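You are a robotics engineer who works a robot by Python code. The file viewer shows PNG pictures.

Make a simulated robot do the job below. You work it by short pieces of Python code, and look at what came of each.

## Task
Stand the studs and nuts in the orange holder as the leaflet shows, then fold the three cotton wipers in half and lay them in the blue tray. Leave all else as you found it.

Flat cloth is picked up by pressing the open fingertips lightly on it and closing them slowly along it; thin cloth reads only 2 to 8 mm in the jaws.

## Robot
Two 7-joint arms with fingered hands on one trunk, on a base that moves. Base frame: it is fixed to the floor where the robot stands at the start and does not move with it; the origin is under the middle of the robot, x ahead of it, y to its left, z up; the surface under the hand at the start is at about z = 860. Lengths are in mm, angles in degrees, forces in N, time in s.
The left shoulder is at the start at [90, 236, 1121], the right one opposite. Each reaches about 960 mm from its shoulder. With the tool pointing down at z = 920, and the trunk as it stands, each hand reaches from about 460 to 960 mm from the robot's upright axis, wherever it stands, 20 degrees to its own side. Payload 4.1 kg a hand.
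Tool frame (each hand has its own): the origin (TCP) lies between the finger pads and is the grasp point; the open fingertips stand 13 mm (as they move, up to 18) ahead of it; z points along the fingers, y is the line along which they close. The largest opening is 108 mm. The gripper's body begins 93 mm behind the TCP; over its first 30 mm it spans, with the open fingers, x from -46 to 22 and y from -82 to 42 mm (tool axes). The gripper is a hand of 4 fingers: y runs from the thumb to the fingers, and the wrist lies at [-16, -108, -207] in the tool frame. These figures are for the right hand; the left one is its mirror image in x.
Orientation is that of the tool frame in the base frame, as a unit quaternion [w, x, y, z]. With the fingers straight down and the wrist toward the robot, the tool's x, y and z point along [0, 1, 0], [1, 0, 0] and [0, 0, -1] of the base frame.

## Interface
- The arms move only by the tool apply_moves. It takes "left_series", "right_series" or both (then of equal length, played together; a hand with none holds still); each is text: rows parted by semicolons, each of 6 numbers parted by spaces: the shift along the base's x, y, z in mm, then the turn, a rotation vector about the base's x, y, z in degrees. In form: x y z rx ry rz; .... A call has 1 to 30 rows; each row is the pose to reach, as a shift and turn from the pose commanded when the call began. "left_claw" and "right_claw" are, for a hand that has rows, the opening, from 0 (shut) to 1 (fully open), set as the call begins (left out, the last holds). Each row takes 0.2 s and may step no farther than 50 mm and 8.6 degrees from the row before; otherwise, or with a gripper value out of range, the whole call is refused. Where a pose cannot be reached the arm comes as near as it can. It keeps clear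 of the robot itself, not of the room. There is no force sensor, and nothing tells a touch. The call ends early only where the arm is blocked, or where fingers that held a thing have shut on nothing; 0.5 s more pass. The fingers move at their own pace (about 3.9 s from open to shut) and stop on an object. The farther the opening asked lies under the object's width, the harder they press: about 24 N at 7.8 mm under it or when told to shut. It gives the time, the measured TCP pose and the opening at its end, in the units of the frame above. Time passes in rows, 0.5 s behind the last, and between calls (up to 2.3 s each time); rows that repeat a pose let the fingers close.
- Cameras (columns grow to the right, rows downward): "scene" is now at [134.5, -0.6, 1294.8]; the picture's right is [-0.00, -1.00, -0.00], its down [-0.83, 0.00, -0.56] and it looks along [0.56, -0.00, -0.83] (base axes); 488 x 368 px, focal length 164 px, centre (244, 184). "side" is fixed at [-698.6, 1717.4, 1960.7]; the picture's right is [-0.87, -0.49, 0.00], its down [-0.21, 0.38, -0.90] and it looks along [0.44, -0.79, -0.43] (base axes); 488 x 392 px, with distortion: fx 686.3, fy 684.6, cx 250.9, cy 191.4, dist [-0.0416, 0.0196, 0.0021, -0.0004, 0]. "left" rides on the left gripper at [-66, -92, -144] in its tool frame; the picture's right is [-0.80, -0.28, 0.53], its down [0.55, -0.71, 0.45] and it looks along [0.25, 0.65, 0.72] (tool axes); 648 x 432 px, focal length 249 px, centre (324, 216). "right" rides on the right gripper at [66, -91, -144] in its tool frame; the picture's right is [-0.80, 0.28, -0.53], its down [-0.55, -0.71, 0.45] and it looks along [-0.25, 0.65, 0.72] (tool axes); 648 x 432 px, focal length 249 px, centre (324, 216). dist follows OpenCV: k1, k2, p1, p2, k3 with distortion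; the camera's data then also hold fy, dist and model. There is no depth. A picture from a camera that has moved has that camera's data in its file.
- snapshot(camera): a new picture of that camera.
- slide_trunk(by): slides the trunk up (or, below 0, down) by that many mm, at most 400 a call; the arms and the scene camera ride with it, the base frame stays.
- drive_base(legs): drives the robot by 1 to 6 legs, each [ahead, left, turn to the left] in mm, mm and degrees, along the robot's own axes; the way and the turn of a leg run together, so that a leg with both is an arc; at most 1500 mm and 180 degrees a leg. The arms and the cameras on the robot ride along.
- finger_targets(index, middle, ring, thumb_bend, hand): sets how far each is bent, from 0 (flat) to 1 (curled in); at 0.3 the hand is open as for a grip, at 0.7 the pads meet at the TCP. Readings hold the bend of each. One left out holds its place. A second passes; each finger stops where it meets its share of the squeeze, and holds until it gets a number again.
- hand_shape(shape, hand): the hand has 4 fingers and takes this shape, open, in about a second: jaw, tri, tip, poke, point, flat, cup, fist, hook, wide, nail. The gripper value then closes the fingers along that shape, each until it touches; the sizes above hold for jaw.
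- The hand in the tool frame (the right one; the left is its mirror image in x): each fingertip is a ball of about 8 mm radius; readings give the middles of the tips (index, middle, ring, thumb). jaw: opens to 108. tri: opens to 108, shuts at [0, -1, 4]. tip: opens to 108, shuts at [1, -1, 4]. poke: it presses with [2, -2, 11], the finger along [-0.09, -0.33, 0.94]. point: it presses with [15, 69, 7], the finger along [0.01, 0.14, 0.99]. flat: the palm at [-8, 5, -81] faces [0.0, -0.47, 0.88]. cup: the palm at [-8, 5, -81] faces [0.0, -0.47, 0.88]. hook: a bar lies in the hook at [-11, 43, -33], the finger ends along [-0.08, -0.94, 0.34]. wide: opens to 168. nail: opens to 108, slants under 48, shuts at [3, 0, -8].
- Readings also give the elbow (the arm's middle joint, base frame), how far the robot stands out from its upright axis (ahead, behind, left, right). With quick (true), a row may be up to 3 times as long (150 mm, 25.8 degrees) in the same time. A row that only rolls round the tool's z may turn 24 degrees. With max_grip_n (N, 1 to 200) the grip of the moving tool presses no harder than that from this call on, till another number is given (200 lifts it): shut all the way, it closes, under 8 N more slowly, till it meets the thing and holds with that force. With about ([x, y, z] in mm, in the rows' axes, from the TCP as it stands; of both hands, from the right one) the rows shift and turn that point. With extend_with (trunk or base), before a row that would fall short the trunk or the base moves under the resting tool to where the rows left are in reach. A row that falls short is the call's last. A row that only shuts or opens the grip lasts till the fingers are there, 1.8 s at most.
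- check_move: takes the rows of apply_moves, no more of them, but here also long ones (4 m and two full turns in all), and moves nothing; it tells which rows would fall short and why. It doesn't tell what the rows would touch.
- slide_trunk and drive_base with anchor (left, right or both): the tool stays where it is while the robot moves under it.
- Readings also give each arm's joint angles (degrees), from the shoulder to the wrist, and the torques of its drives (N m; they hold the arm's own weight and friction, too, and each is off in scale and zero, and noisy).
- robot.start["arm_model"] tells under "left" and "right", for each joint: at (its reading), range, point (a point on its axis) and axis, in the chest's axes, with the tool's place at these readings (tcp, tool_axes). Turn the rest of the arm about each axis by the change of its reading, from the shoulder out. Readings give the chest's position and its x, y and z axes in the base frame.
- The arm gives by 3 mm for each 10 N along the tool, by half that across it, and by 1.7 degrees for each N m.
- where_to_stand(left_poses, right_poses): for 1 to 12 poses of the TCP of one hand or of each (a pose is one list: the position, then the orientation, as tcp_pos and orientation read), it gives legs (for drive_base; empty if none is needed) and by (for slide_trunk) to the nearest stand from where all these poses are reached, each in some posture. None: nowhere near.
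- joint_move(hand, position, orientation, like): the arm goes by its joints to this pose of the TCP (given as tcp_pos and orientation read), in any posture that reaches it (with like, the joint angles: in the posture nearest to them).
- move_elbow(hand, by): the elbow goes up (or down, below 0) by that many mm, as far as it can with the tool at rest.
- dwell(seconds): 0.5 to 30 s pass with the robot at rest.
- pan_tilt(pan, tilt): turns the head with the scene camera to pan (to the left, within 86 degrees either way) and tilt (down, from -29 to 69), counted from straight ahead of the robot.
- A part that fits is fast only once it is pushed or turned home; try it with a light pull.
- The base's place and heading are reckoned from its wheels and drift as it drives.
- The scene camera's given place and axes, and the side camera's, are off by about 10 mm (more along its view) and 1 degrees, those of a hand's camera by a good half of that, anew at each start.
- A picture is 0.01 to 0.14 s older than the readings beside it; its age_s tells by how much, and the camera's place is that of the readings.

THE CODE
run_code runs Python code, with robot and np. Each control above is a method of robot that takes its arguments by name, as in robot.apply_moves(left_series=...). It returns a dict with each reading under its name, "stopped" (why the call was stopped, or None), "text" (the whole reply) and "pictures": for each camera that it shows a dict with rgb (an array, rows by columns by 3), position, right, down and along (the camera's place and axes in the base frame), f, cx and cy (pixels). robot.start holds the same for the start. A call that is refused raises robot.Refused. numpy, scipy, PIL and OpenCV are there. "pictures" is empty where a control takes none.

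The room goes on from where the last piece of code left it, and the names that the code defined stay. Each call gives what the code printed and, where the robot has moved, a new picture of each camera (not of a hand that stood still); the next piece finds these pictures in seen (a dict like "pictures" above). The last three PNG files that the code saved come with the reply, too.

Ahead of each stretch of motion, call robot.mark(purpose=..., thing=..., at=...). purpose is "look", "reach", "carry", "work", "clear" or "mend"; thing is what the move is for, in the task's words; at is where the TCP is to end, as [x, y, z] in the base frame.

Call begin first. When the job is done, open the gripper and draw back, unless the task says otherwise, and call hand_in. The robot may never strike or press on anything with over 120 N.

Request:
begin()

```text
The code runs in /workdir/runs/start0.
t: 0.0
left_tcp_pos: [575.8, 278.3, 1109.9]
left_orientation: [0.0, 0.707, 0.707, 0.0]
left_grip_width: 107.7
left_shape: jaw
left_bend: [0.3, 0.3, 0.3, 0.3]
left_fingertips: [[-9.6, 61.1, 3.9], [9.8, 61.2, 4.3], [27.7, 61.1, 0.9], [7.0, -60.8, 2.7]]
left_joint angles: [64.3, 71.2, -27.3, 129.2, 74.7, -101.2, 64.2]
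left_joint torques: [24.9, 7.53, 5.35, -0.8, -1.77, 0.49, -0.15]
left_elbow: [315.0, 546.0, 1136.0]
right_tcp_pos: [583.0, -338.7, 1086.9]
right_orientation: [-0.001, 0.707, 0.707, 0.001]
right_grip_width: 107.9
right_shape: jaw
right_bend: [0.3, 0.3, 0.3, 0.3]
right_fingertips: [[8.7, 60.9, 4.2], [-10.8, 61.8, 4.1], [-27.1, 62.4, 0.8], [-6.8, -61.5, 1.8]]
right_joint angles: [66.6, 84.4, -35.9, 104.6, -98.6, 83.5, -143.1]
right_joint torques: [15.42, 9.74, 8.73, -1.44, 0.36, -0.82, 0.12]
right_elbow: [252.0, -578.0, 1183.0]
trunk travel left (down, up): [-616.0, 324.0]
robot x, y, heading: [1.5, -4.3, -0.0]
stands out: [660.0, 290.0, 620.0, 650.0]
chest position: [4.1, -0.3, 1108.8]
chest axes: [[1.0, 0.0, -0.0037], [0.0, 1.0, 0.0003], [0.0037, -0.0003, 1.0]]
head pan, tilt: [-0.1, 55.8]
at 0 s; pictures: scene, right, left, side
```

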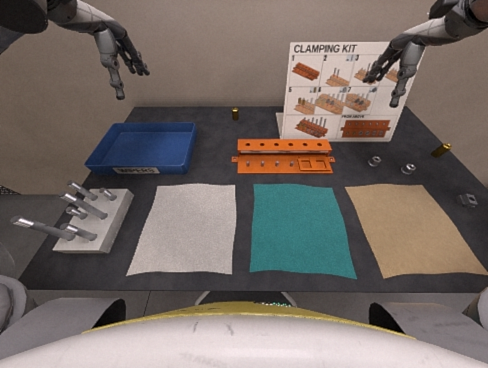

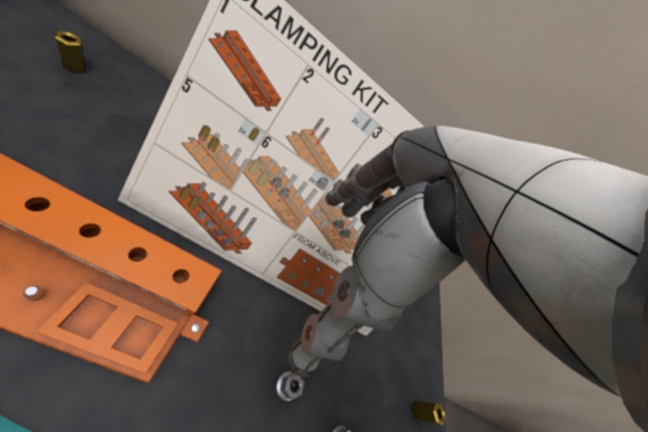

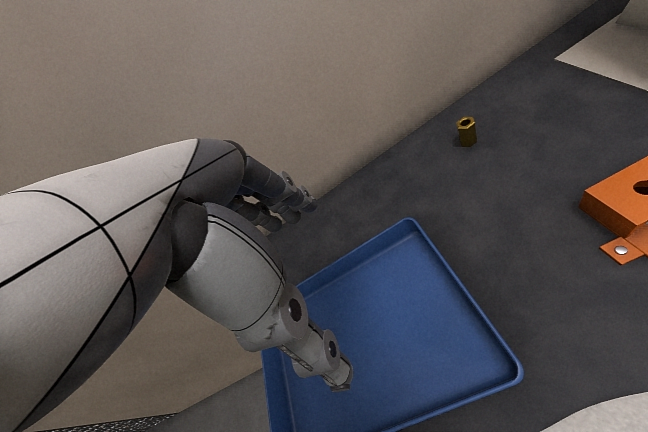

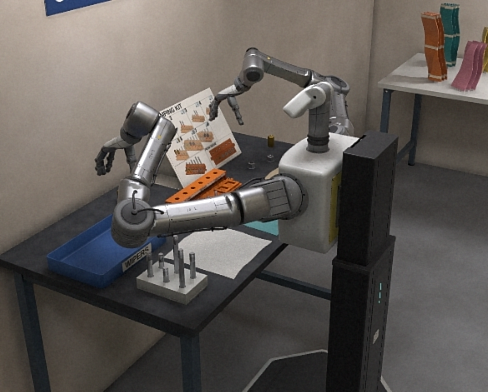

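```python
import numpy as np, cv2
from PIL import Image
print(robot.start.keys())
P=robot.start['pictures']
for k,v in P.items():
    print(k,{a:(b if a!='rgb' else b.shape) for a,b in v.items()})
def up(img,box,s,name):
    x0,y0,x1,y1=box
    im=Image.fromarray(img[y0:y1,x0:x1]).resize(((x1-x0)*s,(y1-y0)*s),Image.LANCZOS)
    im.save(name)
up(P['scene']['rgb'],(0,0,488,368),3,'a.png')
up(P['right']['rgb'],(100,0,440,340),4,'b.png')
up(P['scene']['rgb'],(220,30,488,220),6,'c.png')
print(robot.start['arm_model'])
```

```text
dict_keys(['stopped', 'text', 't', 'left_tcp_pos', 'left_orientation', 'left_grip_width', 'left_shape', 'left_bend', 'left_fingertips', 'left_joint angles', 'left_joint torques', 'left_elbow', 'right_tcp_pos', 'right_orientation', 'right_grip_width', 'right_shape', 'right_bend', 'right_fingertips', 'right_joint angles', 'right_joint torques', 'right_elbow', 'trunk travel left (down, up)', 'robot x, y, heading', 'stands out', 'chest position', 'chest axes', 'head pan, tilt', 'pictures', 'arm_model'])
scene {'position': array([ 1.3450e+02, -6.0000e-01,  1.2948e+03]), 'right': array([-2.3e-03, -1.0e+00, -3.0e-04]), 'down': array([-0.8289,  0.0021, -0.5593]), 'along': array([ 0.5593, -0.001 , -0.8289]), 'f': 163.5, 'cx': 244.0, 'cy': 184.0, 'age_s': 0.051, 'rgb': (368, 488, 3)}
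right {'position': array([ 491.8, -272.7, 1231.6]), 'right': array([ 0.282 , -0.7982,  0.5323]), 'down': array([-0.7057, -0.5484, -0.4485]), 'along': array([ 0.6499, -0.2491, -0.718 ]), 'f': 248.7, 'cx': 324.0, 'cy': 216.0, 'age_s': 0.054, 'rgb': (432, 648, 3)}
left {'position': array([ 484.8,  212.5, 1254.7]), 'right': array([-0.2831, -0.7984, -0.5315]), 'down': array([-0.7049,  0.549 , -0.4492]), 'along': array([ 0.6504,  0.2474, -0.7182]), 'f': 248.7, 'cx': 324.0, 'cy': 216.0, 'age_s': 0.03, 'rgb': (432, 648, 3)}
side {'position': array([-698.6, 1717.4, 1960.7]), 'right': array([-0.8713, -0.4907,  0.    ]), 'down': array([-0.213 ,  0.3782, -0.9009]), 'along': array([ 0.442 , -0.785 , -0.4341]), 'f': 686.3, 'cx': 250.9, 'cy': 191.4, 'fy': 684.6, 'dist': array([-0.0416,  0.0196,  0.0021, -0.0004,  0.    ]), 'model': 'radial', 'age_s': 0.051, 'rgb': (392, 488, 3)}
{'left': {'at': [64.32, 71.17, -27.34, 129.23, 74.7, -101.21, 64.15], 'range': [[-66.0, 170.0], [-23.0, 147.0], [-147.0, 147.0], [2.0, 144.0], [-164.0, 164.0], [-115.0, 115.0], [-172.0, 172.0]], 'point': [[65.9, 166.0, 0.5], [85.5, 235.9, 12.3], [146.4, 333.3, 12.0], [311.0, 546.5, 28.1], [361.6, 465.1, 82.6], [457.8, 295.4, 211.5], [491.2, 295.4, 167.8]], 'axis': [[0.0011, -0.9554, -0.2952], [0.4301, -0.2661, 0.8627], [-0.53, -0.848, 0.0027], [0.4516, -0.2849, -0.8455], [-0.2207, 0.8825, -0.4153], [-0.7147, -0.4361, -0.5468], [-0.6082, 0.0012, 0.7938]], 'slides': [False, False, False, False, False, False, False], 'tcp': [567.6, 278.9, 5.4], 'tool_axes': [[0.0006, 1.0, -0.001], [1.0, -0.0006, 0.008], [0.008, -0.001, -1.0]]}, 'right': {'at': [66.56, 84.36, -35.95, 104.65, -98.63, 83.48, -143.12], 'range': [[-66.0, 170.0], [-23.0, 147.0], [-147.0, 147.0], [2.0, 144.0], [-164.0, 164.0], [-115.0, 115.0], [-172.0, 172.0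]], 'point': [[65.9, -165.3, 0.6], [85.8, -235.1, 13.2], [126.7, -341.4, 27.7], [247.7, -577.9, 75.5], [339.1, -540.2, 124.4], [465.2, -354.3, 189.0], [498.7, -354.3, 145.3]], 'axis': [[-0.0011, -0.9553, 0.2958], [-0.3945, -0.2714, -0.8779], [0.3555, -0.9261, 0.1266], [-0.4544, -0.0529, 0.8892], [0.7004, 0.5957, 0.3933], [-0.4761, 0.8004, -0.3644], [0.6079, 0.0002, -0.794]], 'slides': [False, False, False, False, False, False, False], 'tcp': [575.1, -338.0, -17.1], 'tool_axes': [[0.0006, 1.0, 0.0007], [1.0, -0.0006, 0.0077], [0.0077, 0.0007, -1.0]]}}
at 0 s; pictures: a.png, b.png, c.png
```

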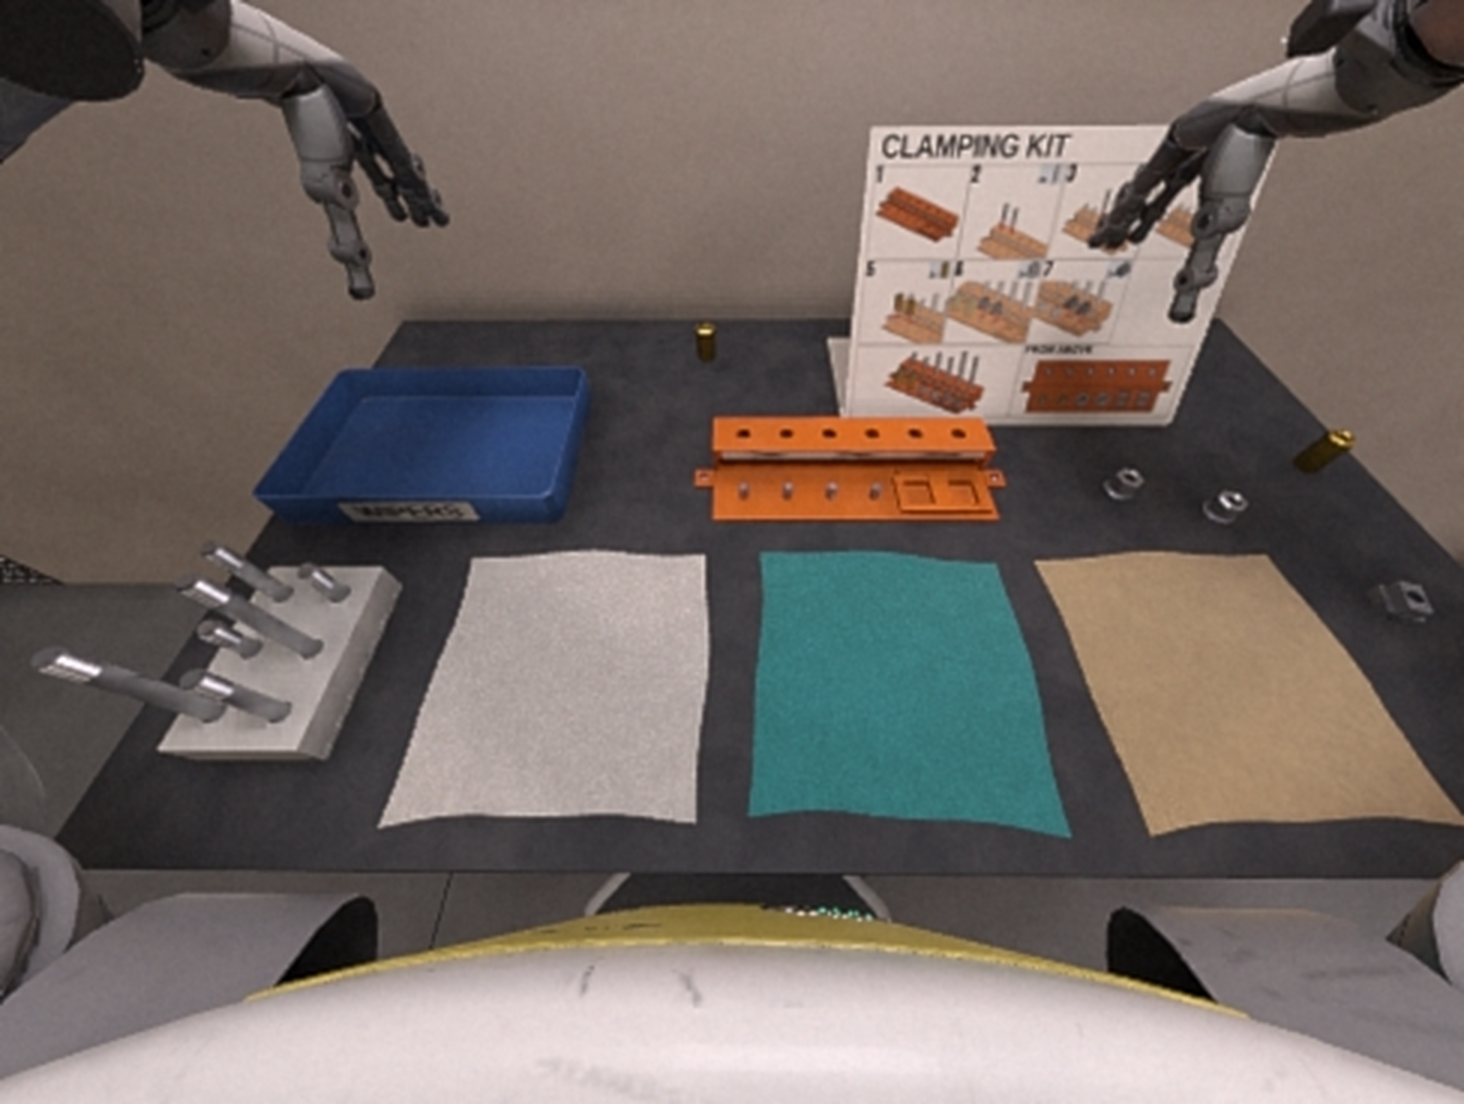

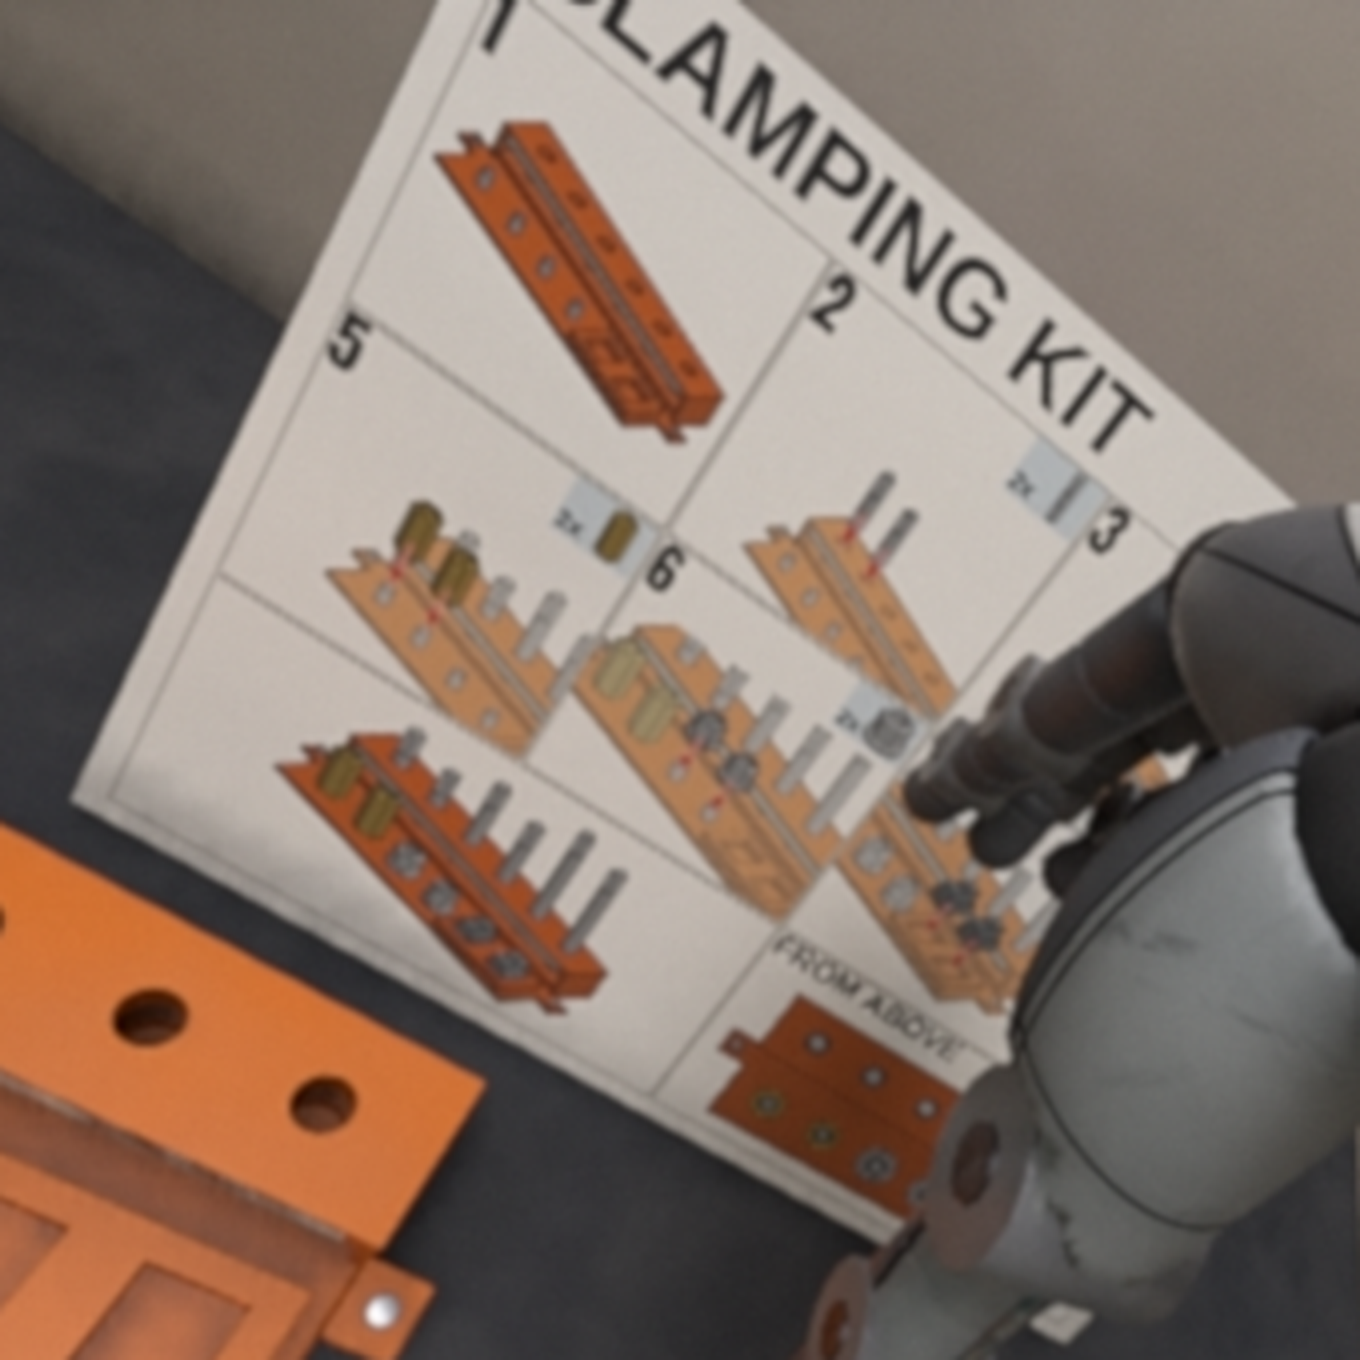

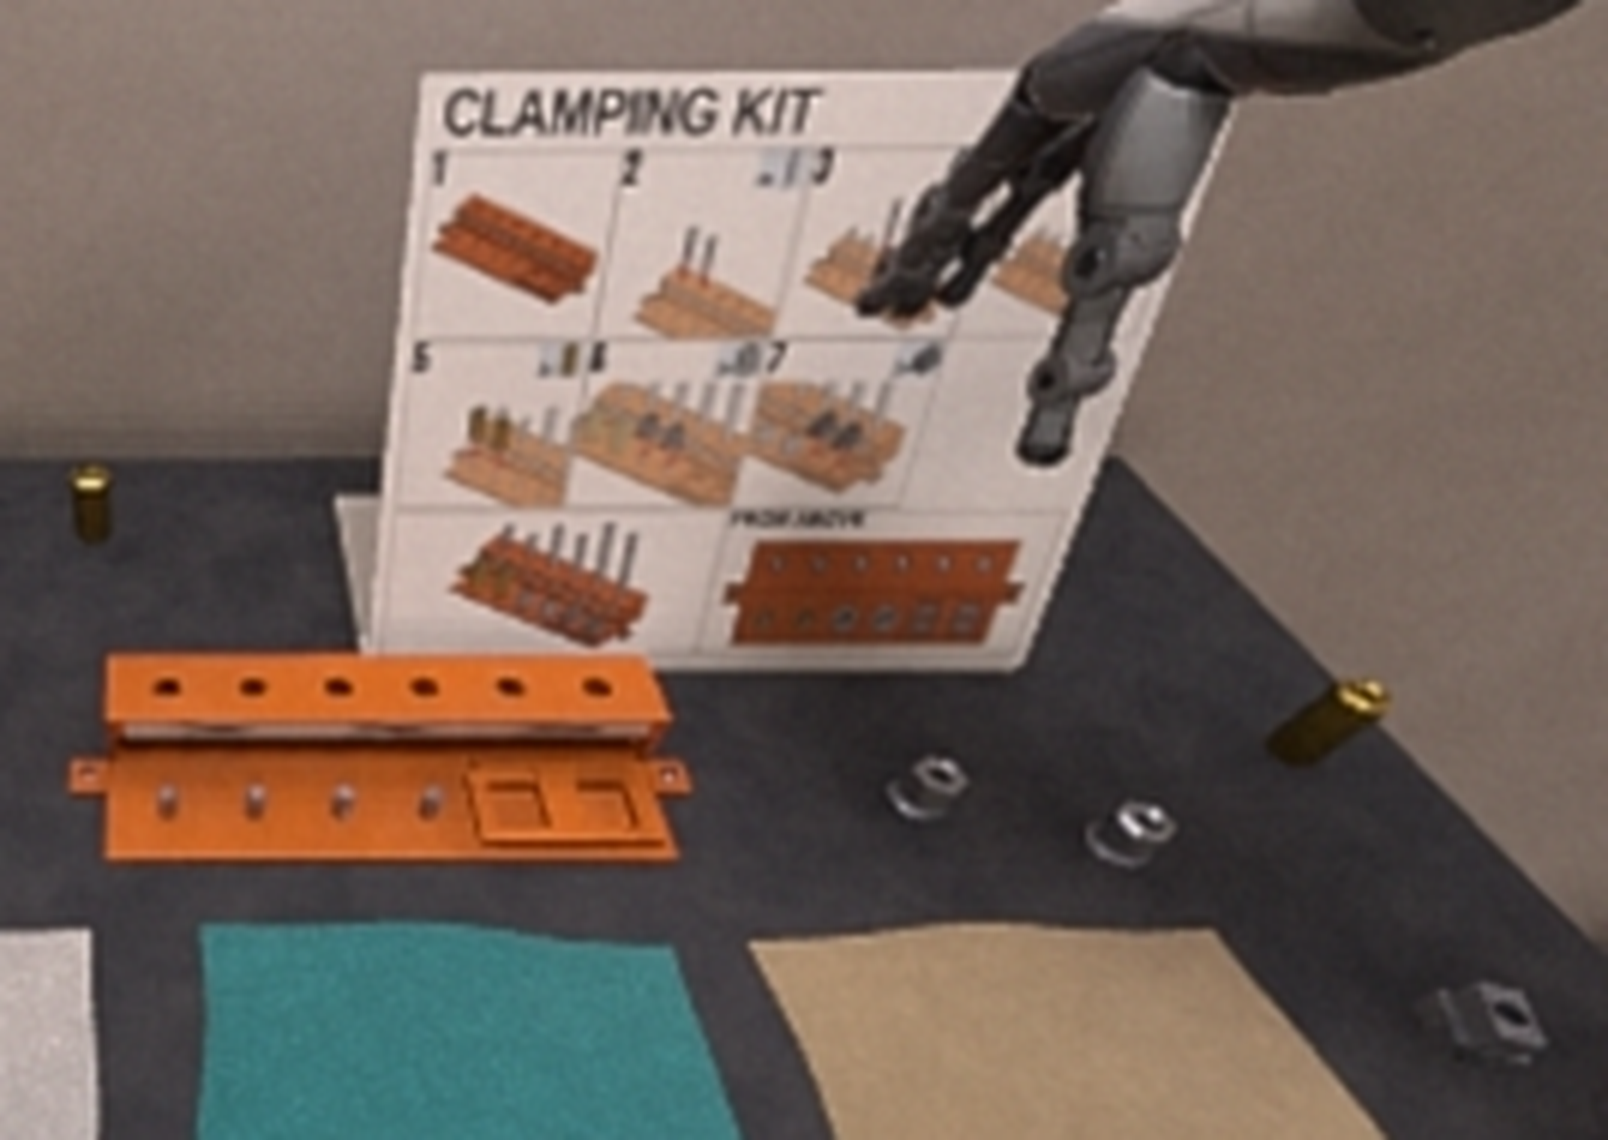

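```python
from scipy.spatial.transform import Rotation as R
def ray(c,u,v):
    if 'dist' in c:
        K=np.array([[c['f'],0,c['cx']],[0,c['fy'],c['cy']],[0,0,1]])
        p=cv2.undistortPoints(np.array([[[u,v]]],float),K,np.array(c['dist']))[0,0]
        x,y=p
    else:
        x=(u-c['cx'])/c['f'];y=(v-c['cy'])/c['f']
    d=np.array(c['along'])+x*np.array(c['right'])+y*np.array(c['down'])
    return d/np.linalg.norm(d)
def onz(c,u,v,z):
    d=ray(c,u,v);p=np.array(c['position'])
    return p+d*(z-p[2])/d[2]
def proj(c,P):
    P=np.atleast_2d(np.array(P,float))-np.array(c['position'])
    x=P@np.array(c['right']);y=P@np.array(c['down']);z=P@np.array(c['along'])
    x=x/z;y=y/z
    if 'dist' in c:
        k1,k2,p1,p2,k3=c['dist'];r2=x*x+y*y;f=1+k1*r2+k2*r2*r2+k3*r2**3
        x,y=x*f+2*p1*x*y+p2*(r2+2*x*x),y*f+p1*(r2+2*y*y)+2*p2*x*y
        return np.c_[c['cx']+c['f']*x,c['cy']+c['fy']*y]
    return np.c_[c['cx']+c['f']*x,c['cy']+c['f']*y]
def tri(obs):
    A=np.zeros((3,3));b=np.zeros(3)
    for c,u,v in obs:
        d=ray(c,u,v);M=np.eye(3)-np.outer(d,d);A+=M;b+=M@np.array(c['position'])
    p=np.linalg.solve(A,b)
    return p,[ (proj(c,p)[0]-[u,v]).round(1) for c,u,v in obs]
def crop(c,box,s,name,marks=None,grid=True,gam=1.0):
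    img=c['rgb'] if isinstance(c,dict) else c
    x0,y0,x1,y1=box
    x0=max(x0,0);y0=max(y0,0);x1=min(x1,img.shape[1]);y1=min(y1,img.shape[0])
    sub=img[y0:y1,x0:x1]
    if gam!=1: sub=(255*(sub/255.)**gam).astype(np.uint8)
    im=cv2.resize(sub,None,fx=s,fy=s,interpolation=cv2.INTER_CUBIC).copy()
    if grid:
        st=10 if (x1-x0)<=160 else (20 if (x1-x0)<=330 else 50)
        for u in range((x0+st-1)//st*st,x1,st):
            X=int((u-x0+0.5)*s);cv2.line(im,(X,0),(X,8),(255,255,0),1);cv2.putText(im,str(u),(X-12,20),0,0.4,(255,255,0),1)
        for v in range((y0+st-1)//st*st,y1,st):
            Y=int((v-y0+0.5)*s);cv2.line(im,(0,Y),(8,Y),(255,255,0),1);cv2.putText(im,str(v),(10,Y+4),0,0.4,(255,255,0),1)
    if marks is not None:
        for u,v in marks:
            X=int(round((u-x0+0.5)*s));Y=int(round((v-y0+0.5)*s))
            cv2.drawMarker(im,(X,Y),(0,255,0),cv2.MARKER_CROSS,9,1)
    Image.fromarray(im).save(name)
np.set_printoptions(precision=1,suppress=True,linewidth=160)
S0=P['scene'];R0=P['right'];L0=P['left'];D0=P['side']
r=robot.snapshot(camera='scene');print(r.keys(),r['text'])
crop(S0,(0,160,150,270),9,'a.png')
crop(D0,(120,220,240,320),10,'b.png')
crop(D0,(150,80,300,230),8,'c.png')
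for n,(u,v) in dict(brass1=(235,119),brass2=(436,155),fl1=(373,163),fl2=(407,171),t1=(466,202),peg1=(248,165.5),peg4=(291,166),c1=(127,275),c2=(157,186),c3=(235,185),c4=(232,274),edge=(244,290),far=(244,106)).items():
    print(n,onz(S0,u,v,860))
```

```text
dict_keys(['stopped', 'text', 'taken', 'pictures']) taken
brass1 [771.8  37.5 860. ]
brass2 [ 553.6 -700.8  860. ]
fl1 [ 515.7 -454.3  860. ]
fl2 [ 479.6 -553.6  860. ]
t1 [ 361.4 -663.7  860. ]
peg1 [505.4 -15.2 860. ]
peg4 [ 502.7 -164.2  860. ]
c1 [172.5 272.4 860. ]
c2 [420.9 275.8 860. ]
c3 [424.1  27.6 860. ]
c4 [174.   27.5 860. ]
edge [142.5  -0.5 860. ]
far [873.   -2.1 860. ]
at 0 s; pictures: a.png, b.png, c.png
```

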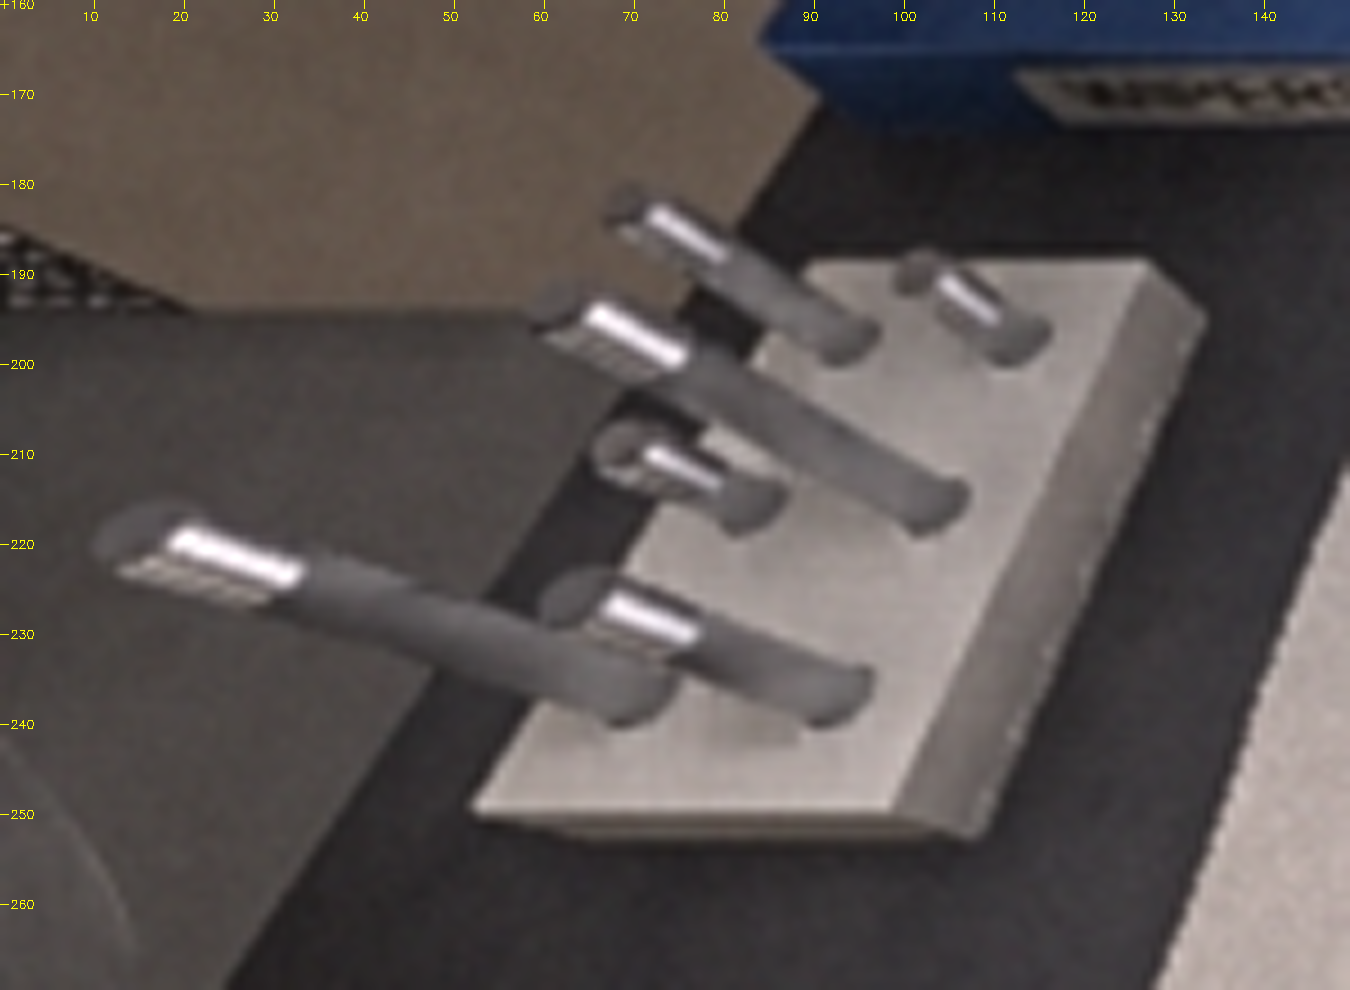

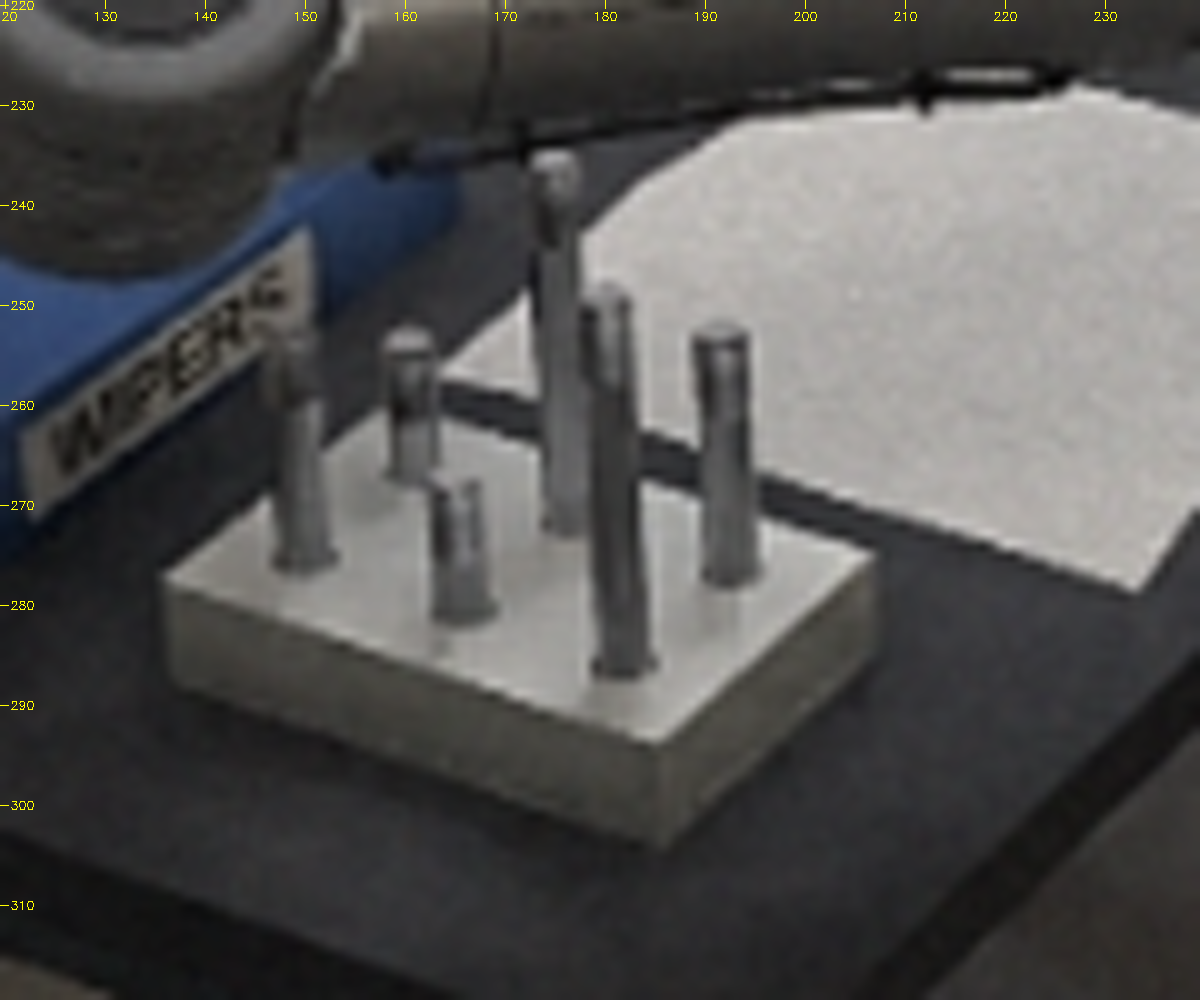

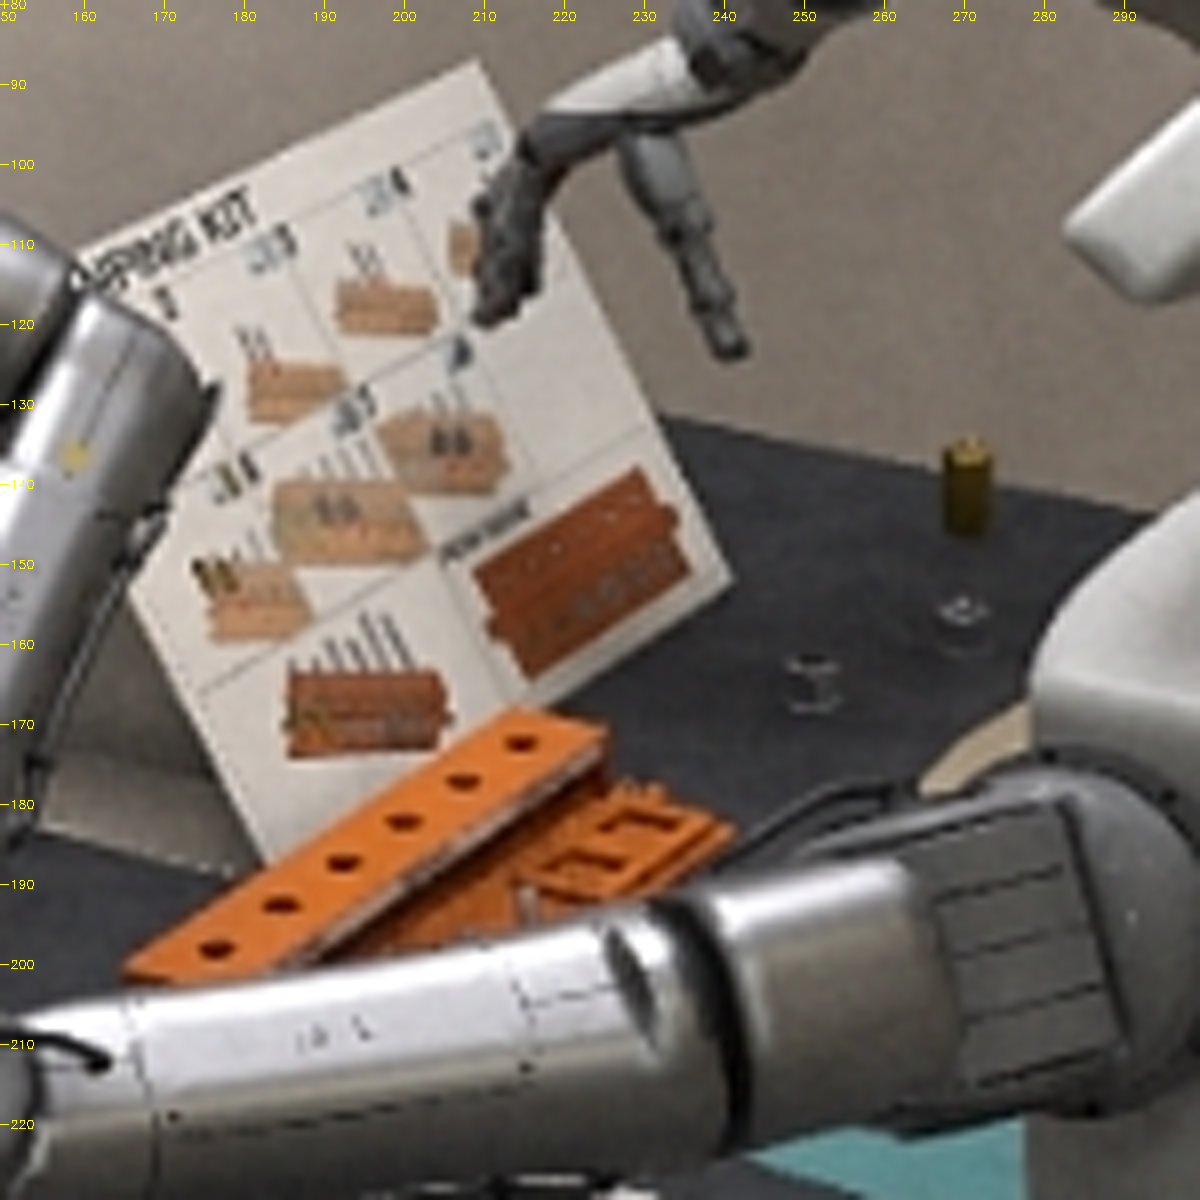

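```python
robot.mark(purpose='look',thing='nuts on the right of the table',at=[583,-339,1087])
r=robot.pan_tilt(pan=-40,tilt=52)
print(r['text'])
S1=robot.snapshot(camera='scene')['pictures']['scene']
print({a:b for a,b in S1.items() if a!='rgb'})
crop(S1,(0,0,488,368),3,'a.png')
```

```text
t: 1.5
left_tcp_pos: [576.0, 278.0, 1110.0]
left_orientation: [0.0, 0.707, 0.707, 0.0]
left_grip_width: 107.7
left_shape: jaw
left_bend: [0.3, 0.3, 0.3, 0.3]
left_fingertips: [[-9.6, 61.1, 3.9], [9.8, 61.2, 4.3], [27.7, 61.1, 0.9], [7.0, -60.8, 2.7]]
left_joint angles: [64.4, 71.1, -27.4, 129.1, 74.7, -101.3, 64.1]
left_joint torques: [25.09, 8.01, 4.75, -0.06, -1.79, 0.53, 0.03]
left_elbow: [316.0, 546.0, 1136.0]
right_tcp_pos: [583.3, -339.0, 1086.9]
right_orientation: [-0.001, 0.707, 0.707, 0.001]
right_grip_width: 107.9
right_shape: jaw
right_bend: [0.3, 0.3, 0.3, 0.3]
right_fingertips: [[8.7, 60.9, 4.2], [-10.8, 61.8, 4.1], [-27.1, 62.4, 0.8], [-6.8, -61.5, 1.8]]
right_joint angles: [66.6, 84.3, -36.0, 104.5, -98.6, 83.5, -143.2]
right_joint torques: [15.22, 9.14, 9.12, -1.51, 0.37, -0.76, 0.08]
right_elbow: [252.0, -578.0, 1183.0]
trunk travel left (down, up): [-616.0, 324.0]
robot x, y, heading: [1.5, -4.3, -0.0]
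stands out: [660.0, 290.0, 620.0, 650.0]
chest position: [4.1, -0.4, 1108.8]
chest axes: [[1.0, 0.0, -0.0037], [0.0, 1.0, 0.0003], [0.0037, -0.0003, 1.0]]
head pan, tilt: [-39.9, 52.0]
{'position': array([ 119.5,  -54.6, 1300.3]), 'right': array([-0.6, -0.8,  0. ]), 'down': array([-0.6,  0.5, -0.6]), 'along': array([ 0.5, -0.4, -0.8]), 'f': 163.5, 'cx': 244.0, 'cy': 184.0, 'age_s': 0.045}
at 1 s; pictures: scene, side, a.png
```

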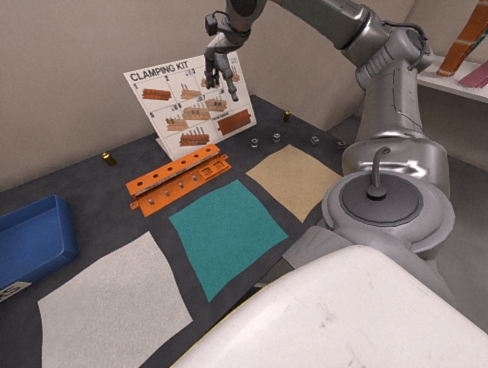

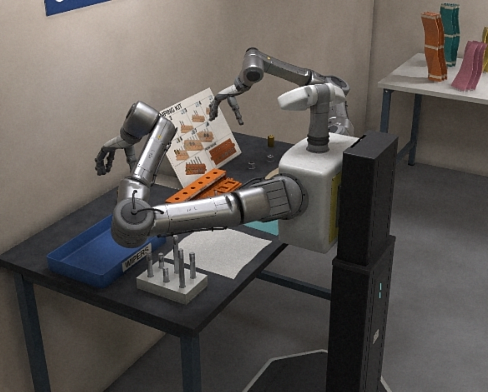

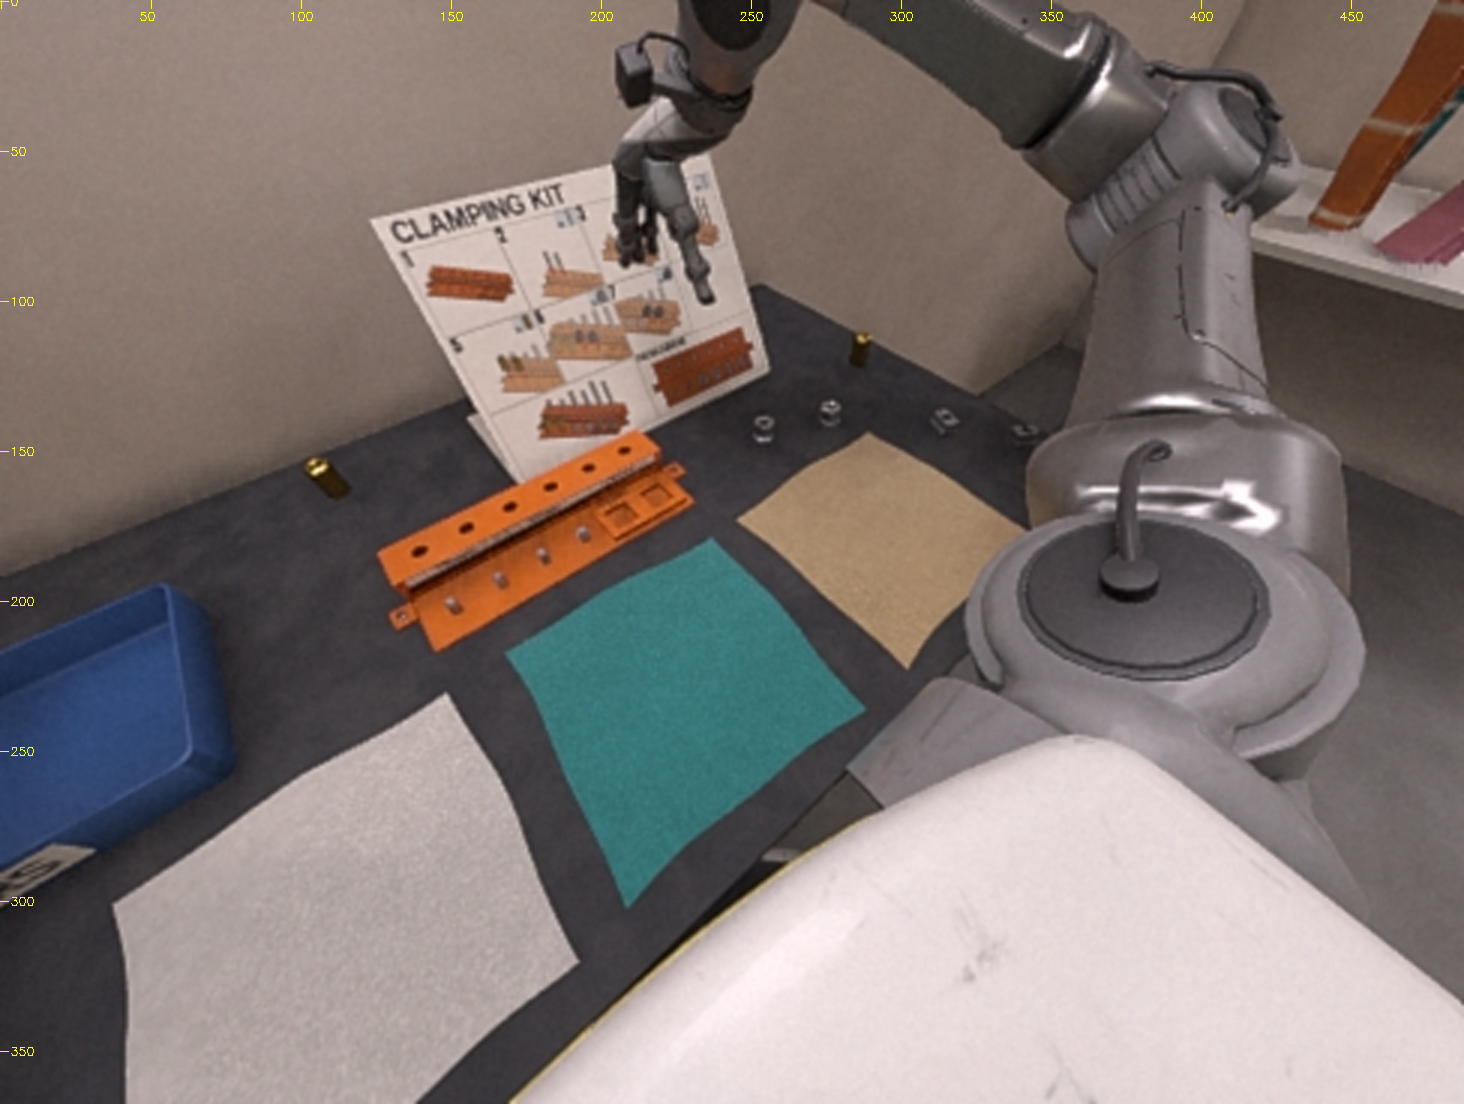

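```python
np.set_printoptions(precision=2,suppress=True,linewidth=160)
print(onz(S1,341,144,868),onz(S1,314.5,140,868),onz(S0,467,200,868))
crop(R0,(0,140,240,400),5,'a.png')
crop(L0,(540,130,648,290),7,'b.png')
crop(S0,(225,130,345,180),12,'c.png')
```

```text
[ 280.48 -714.41  868.  ] [ 366.67 -652.29  868.  ] [ 363.84 -659.46  868.  ]
at 1 s; pictures: a.png, b.png, c.png
```

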